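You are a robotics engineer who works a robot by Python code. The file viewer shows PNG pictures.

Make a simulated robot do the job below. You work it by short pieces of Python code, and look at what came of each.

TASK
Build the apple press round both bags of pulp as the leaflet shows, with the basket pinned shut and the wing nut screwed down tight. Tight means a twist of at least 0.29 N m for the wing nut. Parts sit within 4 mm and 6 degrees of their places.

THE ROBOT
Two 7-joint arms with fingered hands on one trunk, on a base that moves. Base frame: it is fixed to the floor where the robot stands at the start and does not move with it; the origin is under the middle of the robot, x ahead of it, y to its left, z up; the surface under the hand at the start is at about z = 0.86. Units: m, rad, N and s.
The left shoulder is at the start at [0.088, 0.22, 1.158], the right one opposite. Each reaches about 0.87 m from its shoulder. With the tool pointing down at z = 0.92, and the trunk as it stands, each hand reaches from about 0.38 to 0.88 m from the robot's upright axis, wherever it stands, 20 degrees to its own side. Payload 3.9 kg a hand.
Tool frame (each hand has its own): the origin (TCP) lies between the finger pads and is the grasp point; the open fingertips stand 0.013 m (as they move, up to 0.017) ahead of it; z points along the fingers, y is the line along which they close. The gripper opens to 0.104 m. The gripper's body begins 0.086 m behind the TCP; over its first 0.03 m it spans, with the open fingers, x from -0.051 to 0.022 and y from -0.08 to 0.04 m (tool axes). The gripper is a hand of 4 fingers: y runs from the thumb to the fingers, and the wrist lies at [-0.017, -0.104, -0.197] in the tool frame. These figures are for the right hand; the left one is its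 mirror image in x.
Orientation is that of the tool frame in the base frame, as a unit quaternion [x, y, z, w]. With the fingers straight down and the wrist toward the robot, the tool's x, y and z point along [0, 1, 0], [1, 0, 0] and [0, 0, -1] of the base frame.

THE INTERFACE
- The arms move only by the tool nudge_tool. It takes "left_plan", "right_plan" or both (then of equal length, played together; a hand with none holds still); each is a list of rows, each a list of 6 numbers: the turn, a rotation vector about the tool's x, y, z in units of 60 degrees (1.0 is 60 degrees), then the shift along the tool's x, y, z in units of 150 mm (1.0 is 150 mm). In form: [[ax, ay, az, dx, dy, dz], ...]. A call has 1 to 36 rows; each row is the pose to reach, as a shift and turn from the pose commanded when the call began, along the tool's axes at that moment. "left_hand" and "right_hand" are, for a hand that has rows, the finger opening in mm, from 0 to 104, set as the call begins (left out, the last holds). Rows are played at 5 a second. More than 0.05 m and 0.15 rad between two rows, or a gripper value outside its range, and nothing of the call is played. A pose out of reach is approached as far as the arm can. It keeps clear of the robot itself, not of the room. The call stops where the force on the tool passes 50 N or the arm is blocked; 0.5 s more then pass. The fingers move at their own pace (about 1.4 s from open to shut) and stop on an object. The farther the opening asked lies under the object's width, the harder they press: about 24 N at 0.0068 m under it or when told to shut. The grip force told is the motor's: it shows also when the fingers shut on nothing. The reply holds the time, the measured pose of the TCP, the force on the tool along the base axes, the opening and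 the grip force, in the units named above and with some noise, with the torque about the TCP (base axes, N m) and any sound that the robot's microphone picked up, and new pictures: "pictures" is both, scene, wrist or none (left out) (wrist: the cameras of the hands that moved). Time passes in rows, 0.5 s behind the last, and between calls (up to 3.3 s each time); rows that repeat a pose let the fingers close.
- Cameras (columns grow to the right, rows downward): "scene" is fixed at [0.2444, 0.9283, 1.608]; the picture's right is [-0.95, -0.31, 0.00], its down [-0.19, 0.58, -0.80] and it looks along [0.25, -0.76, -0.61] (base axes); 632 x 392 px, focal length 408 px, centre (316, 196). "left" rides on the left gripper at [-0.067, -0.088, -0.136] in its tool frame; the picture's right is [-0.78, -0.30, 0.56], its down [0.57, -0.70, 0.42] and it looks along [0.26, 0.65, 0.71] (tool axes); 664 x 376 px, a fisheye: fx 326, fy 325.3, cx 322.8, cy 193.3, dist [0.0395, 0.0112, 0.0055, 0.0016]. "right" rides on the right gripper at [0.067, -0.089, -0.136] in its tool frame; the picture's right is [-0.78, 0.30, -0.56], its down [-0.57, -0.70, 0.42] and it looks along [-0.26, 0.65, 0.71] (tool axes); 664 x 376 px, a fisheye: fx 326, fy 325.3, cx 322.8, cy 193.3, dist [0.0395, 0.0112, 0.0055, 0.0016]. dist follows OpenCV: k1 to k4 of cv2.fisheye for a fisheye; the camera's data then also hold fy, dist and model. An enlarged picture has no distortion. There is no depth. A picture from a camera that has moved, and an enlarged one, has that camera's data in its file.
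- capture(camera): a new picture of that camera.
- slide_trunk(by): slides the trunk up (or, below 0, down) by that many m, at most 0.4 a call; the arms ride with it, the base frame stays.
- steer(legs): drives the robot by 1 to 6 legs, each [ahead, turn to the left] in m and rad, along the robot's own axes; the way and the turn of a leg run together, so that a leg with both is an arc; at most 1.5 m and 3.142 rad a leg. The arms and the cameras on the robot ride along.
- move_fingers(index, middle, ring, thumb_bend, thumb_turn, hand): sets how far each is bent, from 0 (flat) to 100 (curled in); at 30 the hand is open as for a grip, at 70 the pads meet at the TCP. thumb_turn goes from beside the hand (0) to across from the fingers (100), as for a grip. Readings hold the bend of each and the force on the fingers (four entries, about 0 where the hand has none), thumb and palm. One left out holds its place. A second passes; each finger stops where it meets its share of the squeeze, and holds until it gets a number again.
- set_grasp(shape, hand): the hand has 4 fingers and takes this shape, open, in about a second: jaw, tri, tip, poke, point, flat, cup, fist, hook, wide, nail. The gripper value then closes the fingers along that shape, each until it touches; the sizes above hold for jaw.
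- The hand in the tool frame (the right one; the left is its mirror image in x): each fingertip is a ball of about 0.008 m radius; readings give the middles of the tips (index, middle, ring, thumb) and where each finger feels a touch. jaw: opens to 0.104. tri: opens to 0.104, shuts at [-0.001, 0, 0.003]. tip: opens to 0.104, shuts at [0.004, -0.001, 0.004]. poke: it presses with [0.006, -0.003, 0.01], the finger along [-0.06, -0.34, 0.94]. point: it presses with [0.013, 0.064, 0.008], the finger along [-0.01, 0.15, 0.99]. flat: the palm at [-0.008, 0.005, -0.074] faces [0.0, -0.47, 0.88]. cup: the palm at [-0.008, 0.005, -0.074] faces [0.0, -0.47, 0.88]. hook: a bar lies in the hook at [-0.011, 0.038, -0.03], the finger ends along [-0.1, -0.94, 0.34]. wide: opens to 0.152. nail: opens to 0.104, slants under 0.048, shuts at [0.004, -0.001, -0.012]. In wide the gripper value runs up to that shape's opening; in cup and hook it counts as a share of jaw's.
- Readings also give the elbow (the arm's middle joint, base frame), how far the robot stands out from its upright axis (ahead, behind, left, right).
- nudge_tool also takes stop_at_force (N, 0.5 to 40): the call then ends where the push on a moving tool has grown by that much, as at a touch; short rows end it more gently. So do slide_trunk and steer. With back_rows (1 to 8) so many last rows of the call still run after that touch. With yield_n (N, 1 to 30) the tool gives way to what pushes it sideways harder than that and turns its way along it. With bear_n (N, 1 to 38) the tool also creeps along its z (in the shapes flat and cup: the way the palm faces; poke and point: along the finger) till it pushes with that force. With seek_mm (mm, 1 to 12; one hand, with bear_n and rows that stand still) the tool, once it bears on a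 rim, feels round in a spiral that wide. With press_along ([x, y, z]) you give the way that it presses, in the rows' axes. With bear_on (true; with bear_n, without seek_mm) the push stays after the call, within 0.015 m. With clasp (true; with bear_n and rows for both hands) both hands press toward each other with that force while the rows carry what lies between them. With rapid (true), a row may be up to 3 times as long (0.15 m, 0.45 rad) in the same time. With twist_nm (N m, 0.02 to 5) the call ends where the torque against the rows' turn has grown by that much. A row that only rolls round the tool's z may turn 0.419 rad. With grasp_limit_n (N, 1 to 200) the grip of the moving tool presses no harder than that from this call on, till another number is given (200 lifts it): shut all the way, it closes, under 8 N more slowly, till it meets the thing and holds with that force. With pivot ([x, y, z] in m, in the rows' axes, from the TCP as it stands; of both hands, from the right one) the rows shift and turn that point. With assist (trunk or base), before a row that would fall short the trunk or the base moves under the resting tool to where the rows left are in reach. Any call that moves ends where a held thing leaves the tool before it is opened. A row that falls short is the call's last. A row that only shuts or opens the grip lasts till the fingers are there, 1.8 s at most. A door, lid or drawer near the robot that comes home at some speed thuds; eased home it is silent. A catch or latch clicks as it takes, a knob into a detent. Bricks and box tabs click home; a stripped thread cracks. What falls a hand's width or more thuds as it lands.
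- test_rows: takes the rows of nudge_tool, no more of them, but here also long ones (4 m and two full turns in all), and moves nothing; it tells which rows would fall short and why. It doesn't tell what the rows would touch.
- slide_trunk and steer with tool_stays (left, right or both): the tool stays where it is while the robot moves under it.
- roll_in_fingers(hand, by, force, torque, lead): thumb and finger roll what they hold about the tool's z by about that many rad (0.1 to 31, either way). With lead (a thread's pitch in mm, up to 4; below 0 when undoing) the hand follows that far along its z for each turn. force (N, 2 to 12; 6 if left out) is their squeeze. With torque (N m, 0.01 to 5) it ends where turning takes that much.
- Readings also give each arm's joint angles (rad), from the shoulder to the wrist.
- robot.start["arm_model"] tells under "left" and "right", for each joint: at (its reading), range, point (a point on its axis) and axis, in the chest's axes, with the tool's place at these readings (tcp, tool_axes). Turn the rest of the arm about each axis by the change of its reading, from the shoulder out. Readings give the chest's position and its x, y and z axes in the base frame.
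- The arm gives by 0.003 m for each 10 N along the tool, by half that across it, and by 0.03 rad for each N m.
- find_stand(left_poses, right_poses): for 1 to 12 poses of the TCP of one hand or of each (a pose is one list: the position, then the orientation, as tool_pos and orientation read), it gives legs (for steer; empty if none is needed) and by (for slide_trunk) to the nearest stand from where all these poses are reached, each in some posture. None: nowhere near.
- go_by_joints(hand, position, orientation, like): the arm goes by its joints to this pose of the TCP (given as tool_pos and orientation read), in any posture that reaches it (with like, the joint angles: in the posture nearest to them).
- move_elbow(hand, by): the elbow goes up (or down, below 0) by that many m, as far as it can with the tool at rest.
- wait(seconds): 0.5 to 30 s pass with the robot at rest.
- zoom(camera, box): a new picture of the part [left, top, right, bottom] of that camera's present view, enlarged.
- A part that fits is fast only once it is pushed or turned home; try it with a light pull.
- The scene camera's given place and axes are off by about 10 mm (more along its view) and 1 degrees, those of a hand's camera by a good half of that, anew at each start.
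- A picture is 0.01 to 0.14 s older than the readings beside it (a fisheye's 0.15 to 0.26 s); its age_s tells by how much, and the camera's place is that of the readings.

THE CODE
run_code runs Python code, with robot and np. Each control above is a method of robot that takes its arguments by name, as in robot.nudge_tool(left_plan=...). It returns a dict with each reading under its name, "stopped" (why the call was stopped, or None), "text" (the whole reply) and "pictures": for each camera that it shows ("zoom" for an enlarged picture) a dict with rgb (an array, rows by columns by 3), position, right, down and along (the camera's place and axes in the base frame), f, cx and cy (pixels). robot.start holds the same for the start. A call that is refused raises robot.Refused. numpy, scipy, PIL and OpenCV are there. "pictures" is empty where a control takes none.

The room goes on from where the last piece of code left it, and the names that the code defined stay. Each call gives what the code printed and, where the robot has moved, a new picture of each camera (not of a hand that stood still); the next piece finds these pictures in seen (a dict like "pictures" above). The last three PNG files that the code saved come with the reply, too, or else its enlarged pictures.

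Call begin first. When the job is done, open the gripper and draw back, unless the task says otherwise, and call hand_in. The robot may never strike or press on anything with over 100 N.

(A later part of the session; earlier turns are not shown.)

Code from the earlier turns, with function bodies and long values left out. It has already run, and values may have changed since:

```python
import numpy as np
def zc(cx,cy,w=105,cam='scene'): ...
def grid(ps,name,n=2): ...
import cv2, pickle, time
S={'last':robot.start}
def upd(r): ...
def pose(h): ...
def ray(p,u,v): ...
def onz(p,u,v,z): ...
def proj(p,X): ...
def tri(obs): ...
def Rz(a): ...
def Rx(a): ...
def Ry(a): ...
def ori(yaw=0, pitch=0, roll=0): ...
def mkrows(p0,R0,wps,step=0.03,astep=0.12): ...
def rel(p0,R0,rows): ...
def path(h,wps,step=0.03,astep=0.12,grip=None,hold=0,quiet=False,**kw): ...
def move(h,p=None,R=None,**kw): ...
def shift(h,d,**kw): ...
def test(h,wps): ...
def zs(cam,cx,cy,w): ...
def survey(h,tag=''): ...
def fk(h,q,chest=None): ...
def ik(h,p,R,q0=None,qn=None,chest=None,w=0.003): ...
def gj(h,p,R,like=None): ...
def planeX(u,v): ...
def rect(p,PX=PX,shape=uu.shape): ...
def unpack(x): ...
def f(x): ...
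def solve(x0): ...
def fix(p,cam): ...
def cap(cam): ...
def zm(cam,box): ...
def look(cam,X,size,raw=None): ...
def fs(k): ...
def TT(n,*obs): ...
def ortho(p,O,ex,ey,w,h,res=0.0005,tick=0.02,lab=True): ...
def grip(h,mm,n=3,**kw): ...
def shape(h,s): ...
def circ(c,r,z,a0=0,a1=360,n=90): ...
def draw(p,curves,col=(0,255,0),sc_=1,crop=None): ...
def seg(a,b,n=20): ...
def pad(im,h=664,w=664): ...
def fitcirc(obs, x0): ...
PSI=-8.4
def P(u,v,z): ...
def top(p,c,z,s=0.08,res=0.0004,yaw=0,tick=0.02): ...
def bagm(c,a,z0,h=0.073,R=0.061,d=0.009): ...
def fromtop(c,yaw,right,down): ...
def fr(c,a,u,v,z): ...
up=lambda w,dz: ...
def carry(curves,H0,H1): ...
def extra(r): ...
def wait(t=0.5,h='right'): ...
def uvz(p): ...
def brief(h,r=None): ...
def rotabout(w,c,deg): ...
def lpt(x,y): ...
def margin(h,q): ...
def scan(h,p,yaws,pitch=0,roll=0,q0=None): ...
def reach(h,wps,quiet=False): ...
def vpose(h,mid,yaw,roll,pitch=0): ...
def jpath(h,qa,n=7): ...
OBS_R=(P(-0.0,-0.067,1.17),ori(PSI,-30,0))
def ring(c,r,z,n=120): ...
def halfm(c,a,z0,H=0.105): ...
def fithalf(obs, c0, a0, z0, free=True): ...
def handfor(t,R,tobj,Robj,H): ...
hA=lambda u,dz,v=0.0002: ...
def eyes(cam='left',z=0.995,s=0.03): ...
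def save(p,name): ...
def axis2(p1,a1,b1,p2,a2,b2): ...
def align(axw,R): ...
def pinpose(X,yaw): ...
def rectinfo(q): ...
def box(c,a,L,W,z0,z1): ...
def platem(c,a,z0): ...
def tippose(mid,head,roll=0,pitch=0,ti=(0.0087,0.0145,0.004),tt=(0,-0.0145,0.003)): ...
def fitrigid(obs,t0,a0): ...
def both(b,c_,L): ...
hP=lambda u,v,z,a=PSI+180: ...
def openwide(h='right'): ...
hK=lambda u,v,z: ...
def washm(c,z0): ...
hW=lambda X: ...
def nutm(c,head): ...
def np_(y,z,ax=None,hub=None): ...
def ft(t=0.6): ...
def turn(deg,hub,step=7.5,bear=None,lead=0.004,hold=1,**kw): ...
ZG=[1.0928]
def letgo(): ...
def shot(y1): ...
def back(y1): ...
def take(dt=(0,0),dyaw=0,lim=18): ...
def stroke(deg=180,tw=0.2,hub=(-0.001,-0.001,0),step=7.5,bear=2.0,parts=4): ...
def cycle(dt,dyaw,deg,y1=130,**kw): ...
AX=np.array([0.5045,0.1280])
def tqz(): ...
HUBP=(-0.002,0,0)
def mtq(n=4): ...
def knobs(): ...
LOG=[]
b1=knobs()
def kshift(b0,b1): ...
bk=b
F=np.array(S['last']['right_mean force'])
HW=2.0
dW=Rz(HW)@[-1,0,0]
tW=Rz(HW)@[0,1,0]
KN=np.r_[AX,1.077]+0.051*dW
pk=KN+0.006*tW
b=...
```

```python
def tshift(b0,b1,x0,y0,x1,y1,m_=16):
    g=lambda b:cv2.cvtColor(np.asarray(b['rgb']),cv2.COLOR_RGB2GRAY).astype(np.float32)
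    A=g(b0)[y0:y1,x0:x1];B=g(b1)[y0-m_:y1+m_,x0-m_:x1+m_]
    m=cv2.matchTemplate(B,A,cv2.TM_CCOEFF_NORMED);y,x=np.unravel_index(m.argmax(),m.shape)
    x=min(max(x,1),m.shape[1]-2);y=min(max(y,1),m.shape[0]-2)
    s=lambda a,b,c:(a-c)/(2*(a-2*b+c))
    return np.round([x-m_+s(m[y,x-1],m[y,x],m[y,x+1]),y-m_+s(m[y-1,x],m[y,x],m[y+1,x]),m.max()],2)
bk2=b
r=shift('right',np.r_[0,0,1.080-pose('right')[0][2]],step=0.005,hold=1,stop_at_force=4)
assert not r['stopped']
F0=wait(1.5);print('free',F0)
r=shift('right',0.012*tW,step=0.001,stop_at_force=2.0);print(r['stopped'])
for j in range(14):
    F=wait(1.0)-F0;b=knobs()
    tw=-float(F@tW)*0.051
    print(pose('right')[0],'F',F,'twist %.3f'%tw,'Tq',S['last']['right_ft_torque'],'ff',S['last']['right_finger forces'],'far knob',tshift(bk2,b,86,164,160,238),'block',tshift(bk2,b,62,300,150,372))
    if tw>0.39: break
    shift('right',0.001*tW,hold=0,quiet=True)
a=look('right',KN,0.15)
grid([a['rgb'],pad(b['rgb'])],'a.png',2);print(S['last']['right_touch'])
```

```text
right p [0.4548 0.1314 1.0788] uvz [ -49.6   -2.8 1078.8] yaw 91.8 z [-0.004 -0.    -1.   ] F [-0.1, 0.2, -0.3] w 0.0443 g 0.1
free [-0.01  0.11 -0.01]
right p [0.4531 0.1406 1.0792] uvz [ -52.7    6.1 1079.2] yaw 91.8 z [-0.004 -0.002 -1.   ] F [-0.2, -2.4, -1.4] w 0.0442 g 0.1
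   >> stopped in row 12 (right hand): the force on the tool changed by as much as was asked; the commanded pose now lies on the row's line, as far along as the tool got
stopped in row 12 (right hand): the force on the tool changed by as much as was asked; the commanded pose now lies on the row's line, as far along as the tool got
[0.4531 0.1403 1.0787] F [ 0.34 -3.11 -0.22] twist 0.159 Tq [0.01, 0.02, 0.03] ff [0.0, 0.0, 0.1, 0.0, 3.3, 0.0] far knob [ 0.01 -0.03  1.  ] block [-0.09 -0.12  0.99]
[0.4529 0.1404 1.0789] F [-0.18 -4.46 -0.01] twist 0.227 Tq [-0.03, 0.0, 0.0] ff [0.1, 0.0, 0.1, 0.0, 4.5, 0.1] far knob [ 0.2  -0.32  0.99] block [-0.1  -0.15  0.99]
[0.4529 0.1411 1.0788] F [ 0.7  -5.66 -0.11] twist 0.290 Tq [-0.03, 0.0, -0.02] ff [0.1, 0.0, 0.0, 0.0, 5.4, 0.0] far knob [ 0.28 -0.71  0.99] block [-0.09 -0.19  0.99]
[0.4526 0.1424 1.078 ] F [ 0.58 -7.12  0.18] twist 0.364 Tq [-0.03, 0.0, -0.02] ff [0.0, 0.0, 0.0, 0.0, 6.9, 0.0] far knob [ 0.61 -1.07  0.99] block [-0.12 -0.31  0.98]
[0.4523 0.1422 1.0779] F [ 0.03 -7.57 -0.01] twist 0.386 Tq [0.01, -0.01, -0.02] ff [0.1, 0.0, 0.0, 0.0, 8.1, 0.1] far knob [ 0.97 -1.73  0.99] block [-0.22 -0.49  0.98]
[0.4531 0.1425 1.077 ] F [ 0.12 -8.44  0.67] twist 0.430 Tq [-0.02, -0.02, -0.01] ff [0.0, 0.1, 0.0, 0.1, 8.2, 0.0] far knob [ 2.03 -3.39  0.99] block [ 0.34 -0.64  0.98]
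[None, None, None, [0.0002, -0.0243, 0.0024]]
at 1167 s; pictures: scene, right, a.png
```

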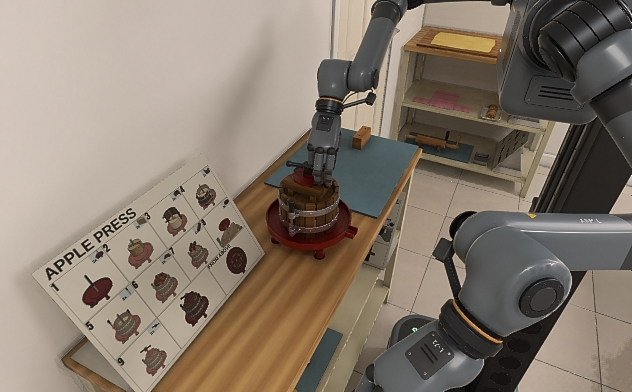

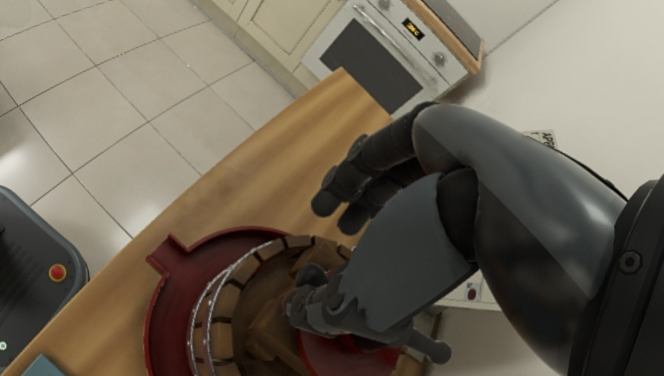

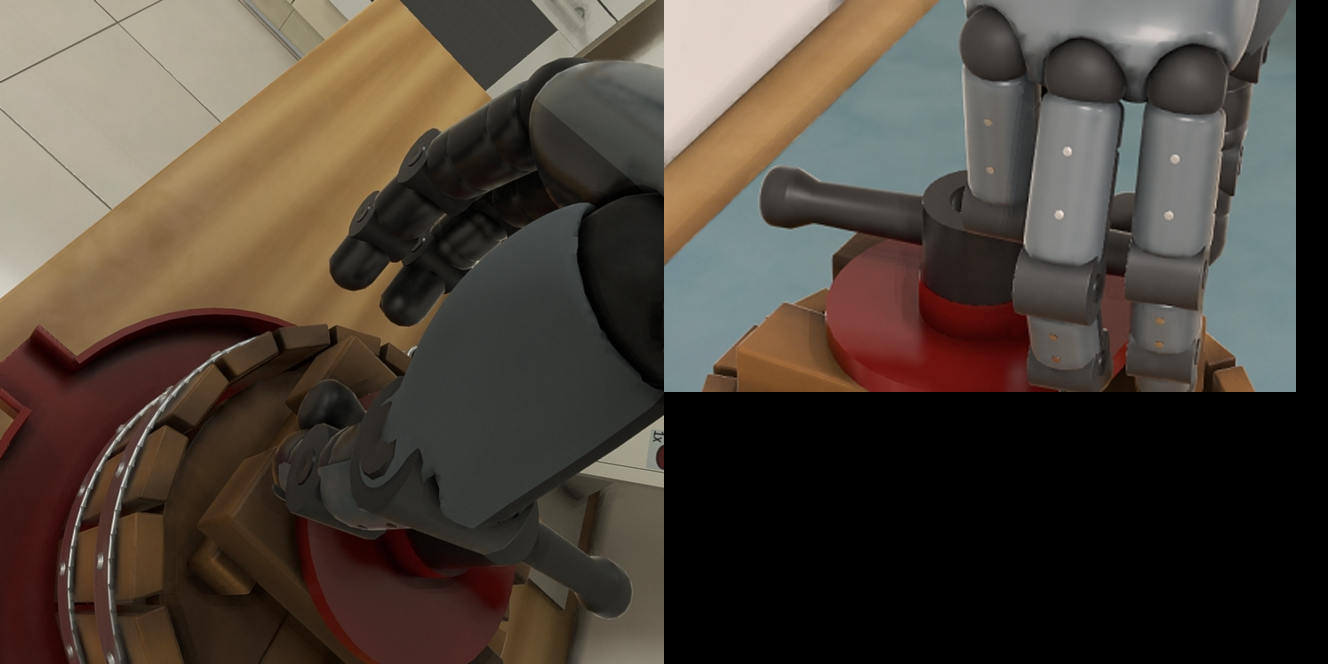

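```python
shift('right',-0.014*tW,step=0.003,hold=1);print(wait(0.5))
shift('right',[0,0,0.05],step=0.01,hold=0,stop_at_force=5)
b=knobs();print(tshift(bk2,b,86,164,160,238),tshift(bk2,b,62,300,150,372))
grip('right',90,3)
wps=[(np.array([0.46,0.10,1.19]),ori(60)),(np.array([0.47,0.07,1.19]),ori(20,-15)),(OBS_R[0]+[0,0,0.02],OBS_R[1])]
if reach('right',wps):
    path('right',wps,hold=1);path('right',[(OBS_R[0]+[0,0,0.02],OBS_R[1])],hold=2);wait(0.5)
    a=look('right',P(0,0,1.02),0.27)
    print(a['position'])
    s=look('scene',P(0,0,0.98),0.40)
    ims=[top(a,P(0,0.0012,0),z,s=0.11,res=0.000333,yaw=PSI,tick=0.02) for z in (1.0447,1.014)]
    grid([pad(np.clip(255*(i/255.)**0.75,0,255)) for i in ims],'a.png',2);save(s,'b.png')
    l=zm('scene',[25,150,275,392]);save(l,'c.png')
```

```text
right p [0.4531 0.1348 1.0781] uvz [ -51.8    0.3 1078.1] yaw 92.1 z [-0.006 -0.    -1.   ] F [-0.6, 0.5, 0.3] w 0.0412 g 0.0
[-0.05 -0.07 -0.02]
right p [0.4533 0.134  1.1294] uvz [ -51.5   -0.4 1129.4] yaw 91.9 z [-0.004 -0.002 -1.   ] F [0.0, -0.5, 0.3] w 0.0438 g 0.0
[ 1.75 -2.97  0.99] [ 0.38 -0.55  0.98]
  w 0.0912 g 0.1 ff [0.0, 0.1, 0.0, 0.0, 0.0, 0.0] tips [[0.012, 0.053, 0.004], [-0.012, 0.053, 0.004], [-0.031, -0.007, -0.055], [0.0, -0.054, 0.002]] F [-0.06, 0.01, -0.3] None
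every row is in reach
right p [0.491  0.0613 1.1891] uvz [  -3.6  -66.8 1189.1] yaw -8.4 z [-0.495  0.073 -0.866] F [-0.1, 0.5, 0.0] w 0.0912 g 0.0
right p [0.4979 0.0597 1.1907] uvz [   3.5  -67.4 1190.7] yaw -8.2 z [-0.494  0.068 -0.867] F [0.4, -0.1, 0.7] w 0.0912 g 0.1
[0.4953 0.1237 1.3496]
at 1178 s; pictures: scene, right, a.png, b.png, c.png
```

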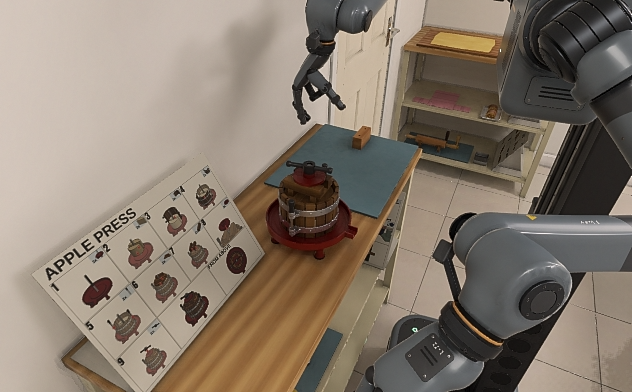

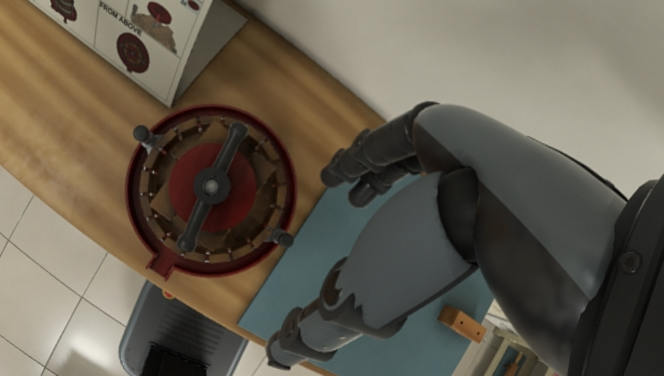

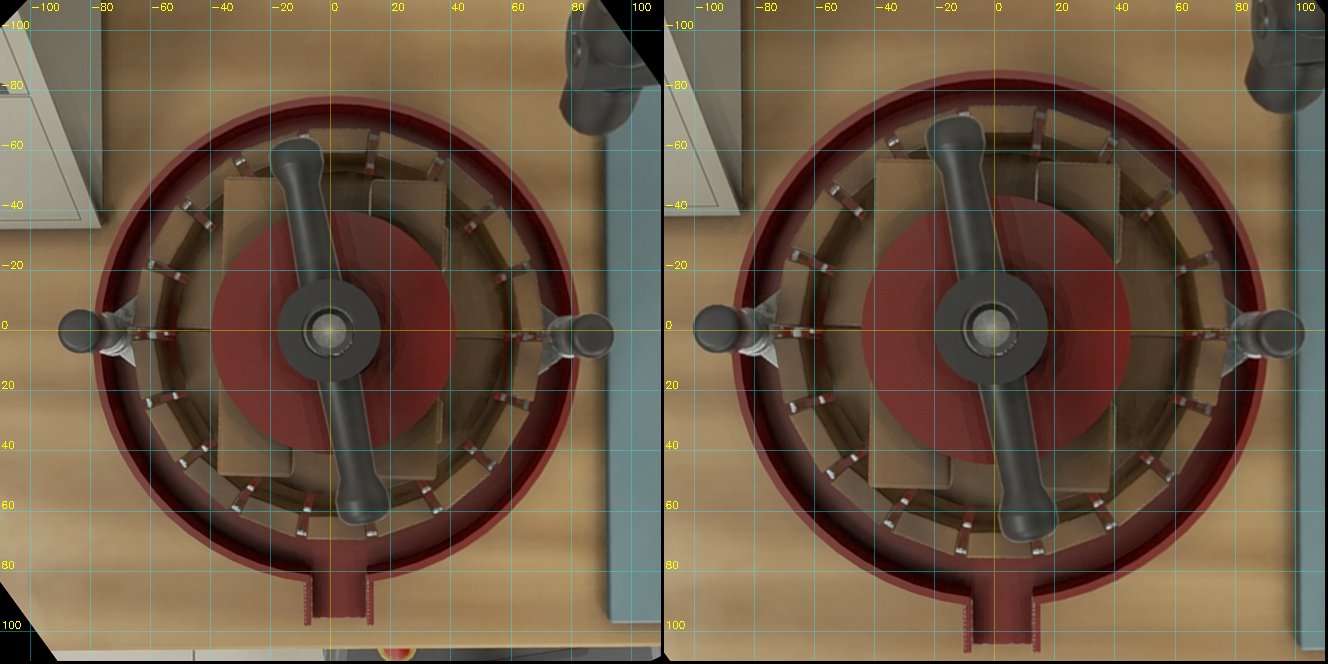

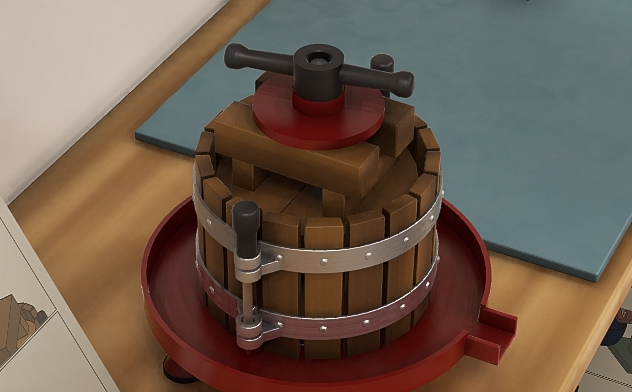

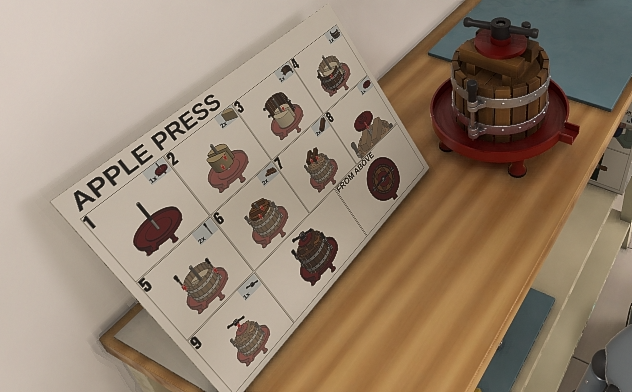

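```python
wps=[(np.array([0.47,-0.05,1.20]),ori(-5,-15)),(np.array([0.42,-0.30,1.18]),ori(-5,0))]
if reach('right',wps):
    path('right',wps,hold=1,grip=104)
wait(2.0)
brief('right');brief('left')
b=knobs();print(tshift(bk2,b,86,164,160,238),tshift(bk2,b,62,300,150,372))
s=look('scene',P(0,0,0.98),0.45)
grid([s,b],'a.png',2)
```

```text
every row is in reach
right p [ 0.4172 -0.302   1.1794] uvz [ -23.5 -437.  1179.4] yaw -5.4 z [ 0.     0.003 -1.   ] F [0.8, -0.2, 0.0] w 0.0969 g 0.1
right p [ 0.4175 -0.3017  1.1796] uvz [ -23.3 -436.7 1179.6] yaw -5.4 z [ 0.     0.003 -1.   ] F [0.2, -0.1, -0.2] w 0.0969 g 0.1
left p [0.2183 0.6616 1.1183] uvz [-361.   487.2 1118.3] yaw 44.7 z [ 0.001 -0.003 -1.   ] F [0.5, -0.5, -0.4] w 0.1028 g 0.1
[ 1.76 -2.97  0.99] [ 0.41 -0.55  0.96]
at 1186 s; pictures: scene, right, a.png
```

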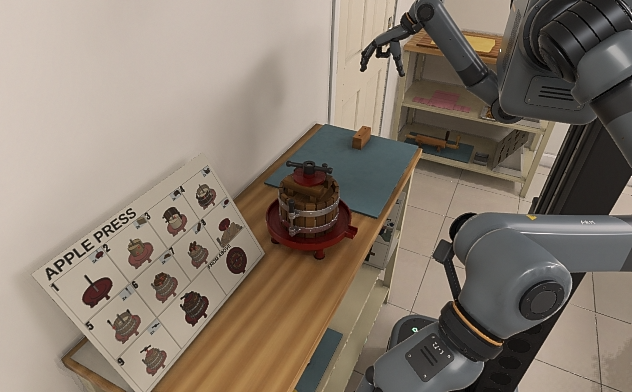

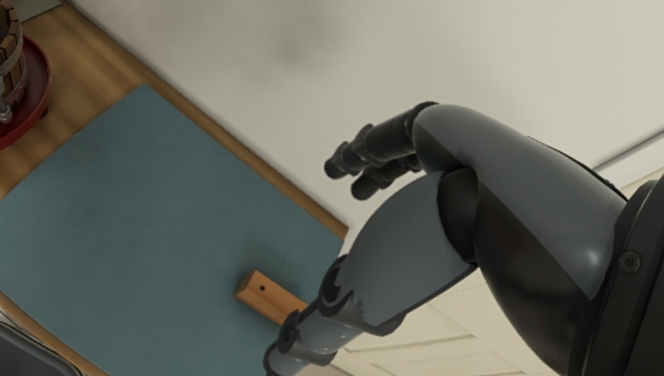

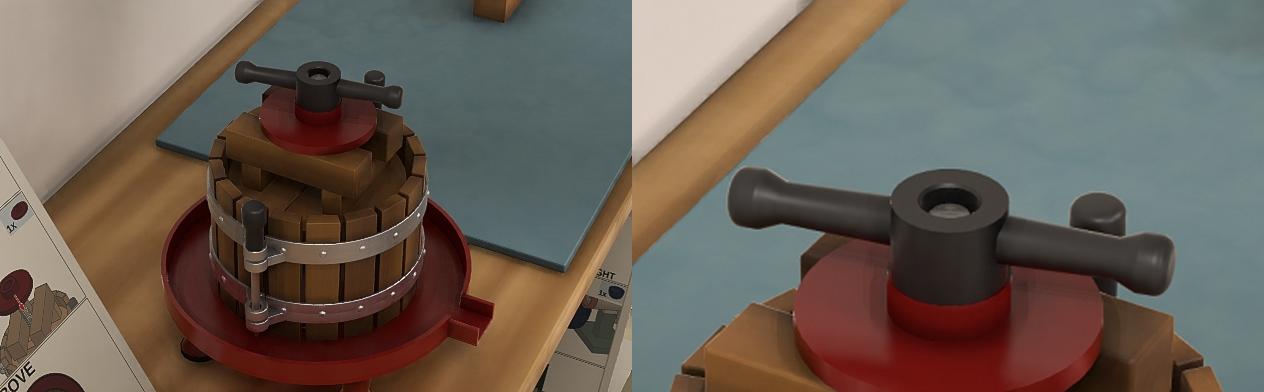

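Request:
hand_in()

```text
Handed in.
```

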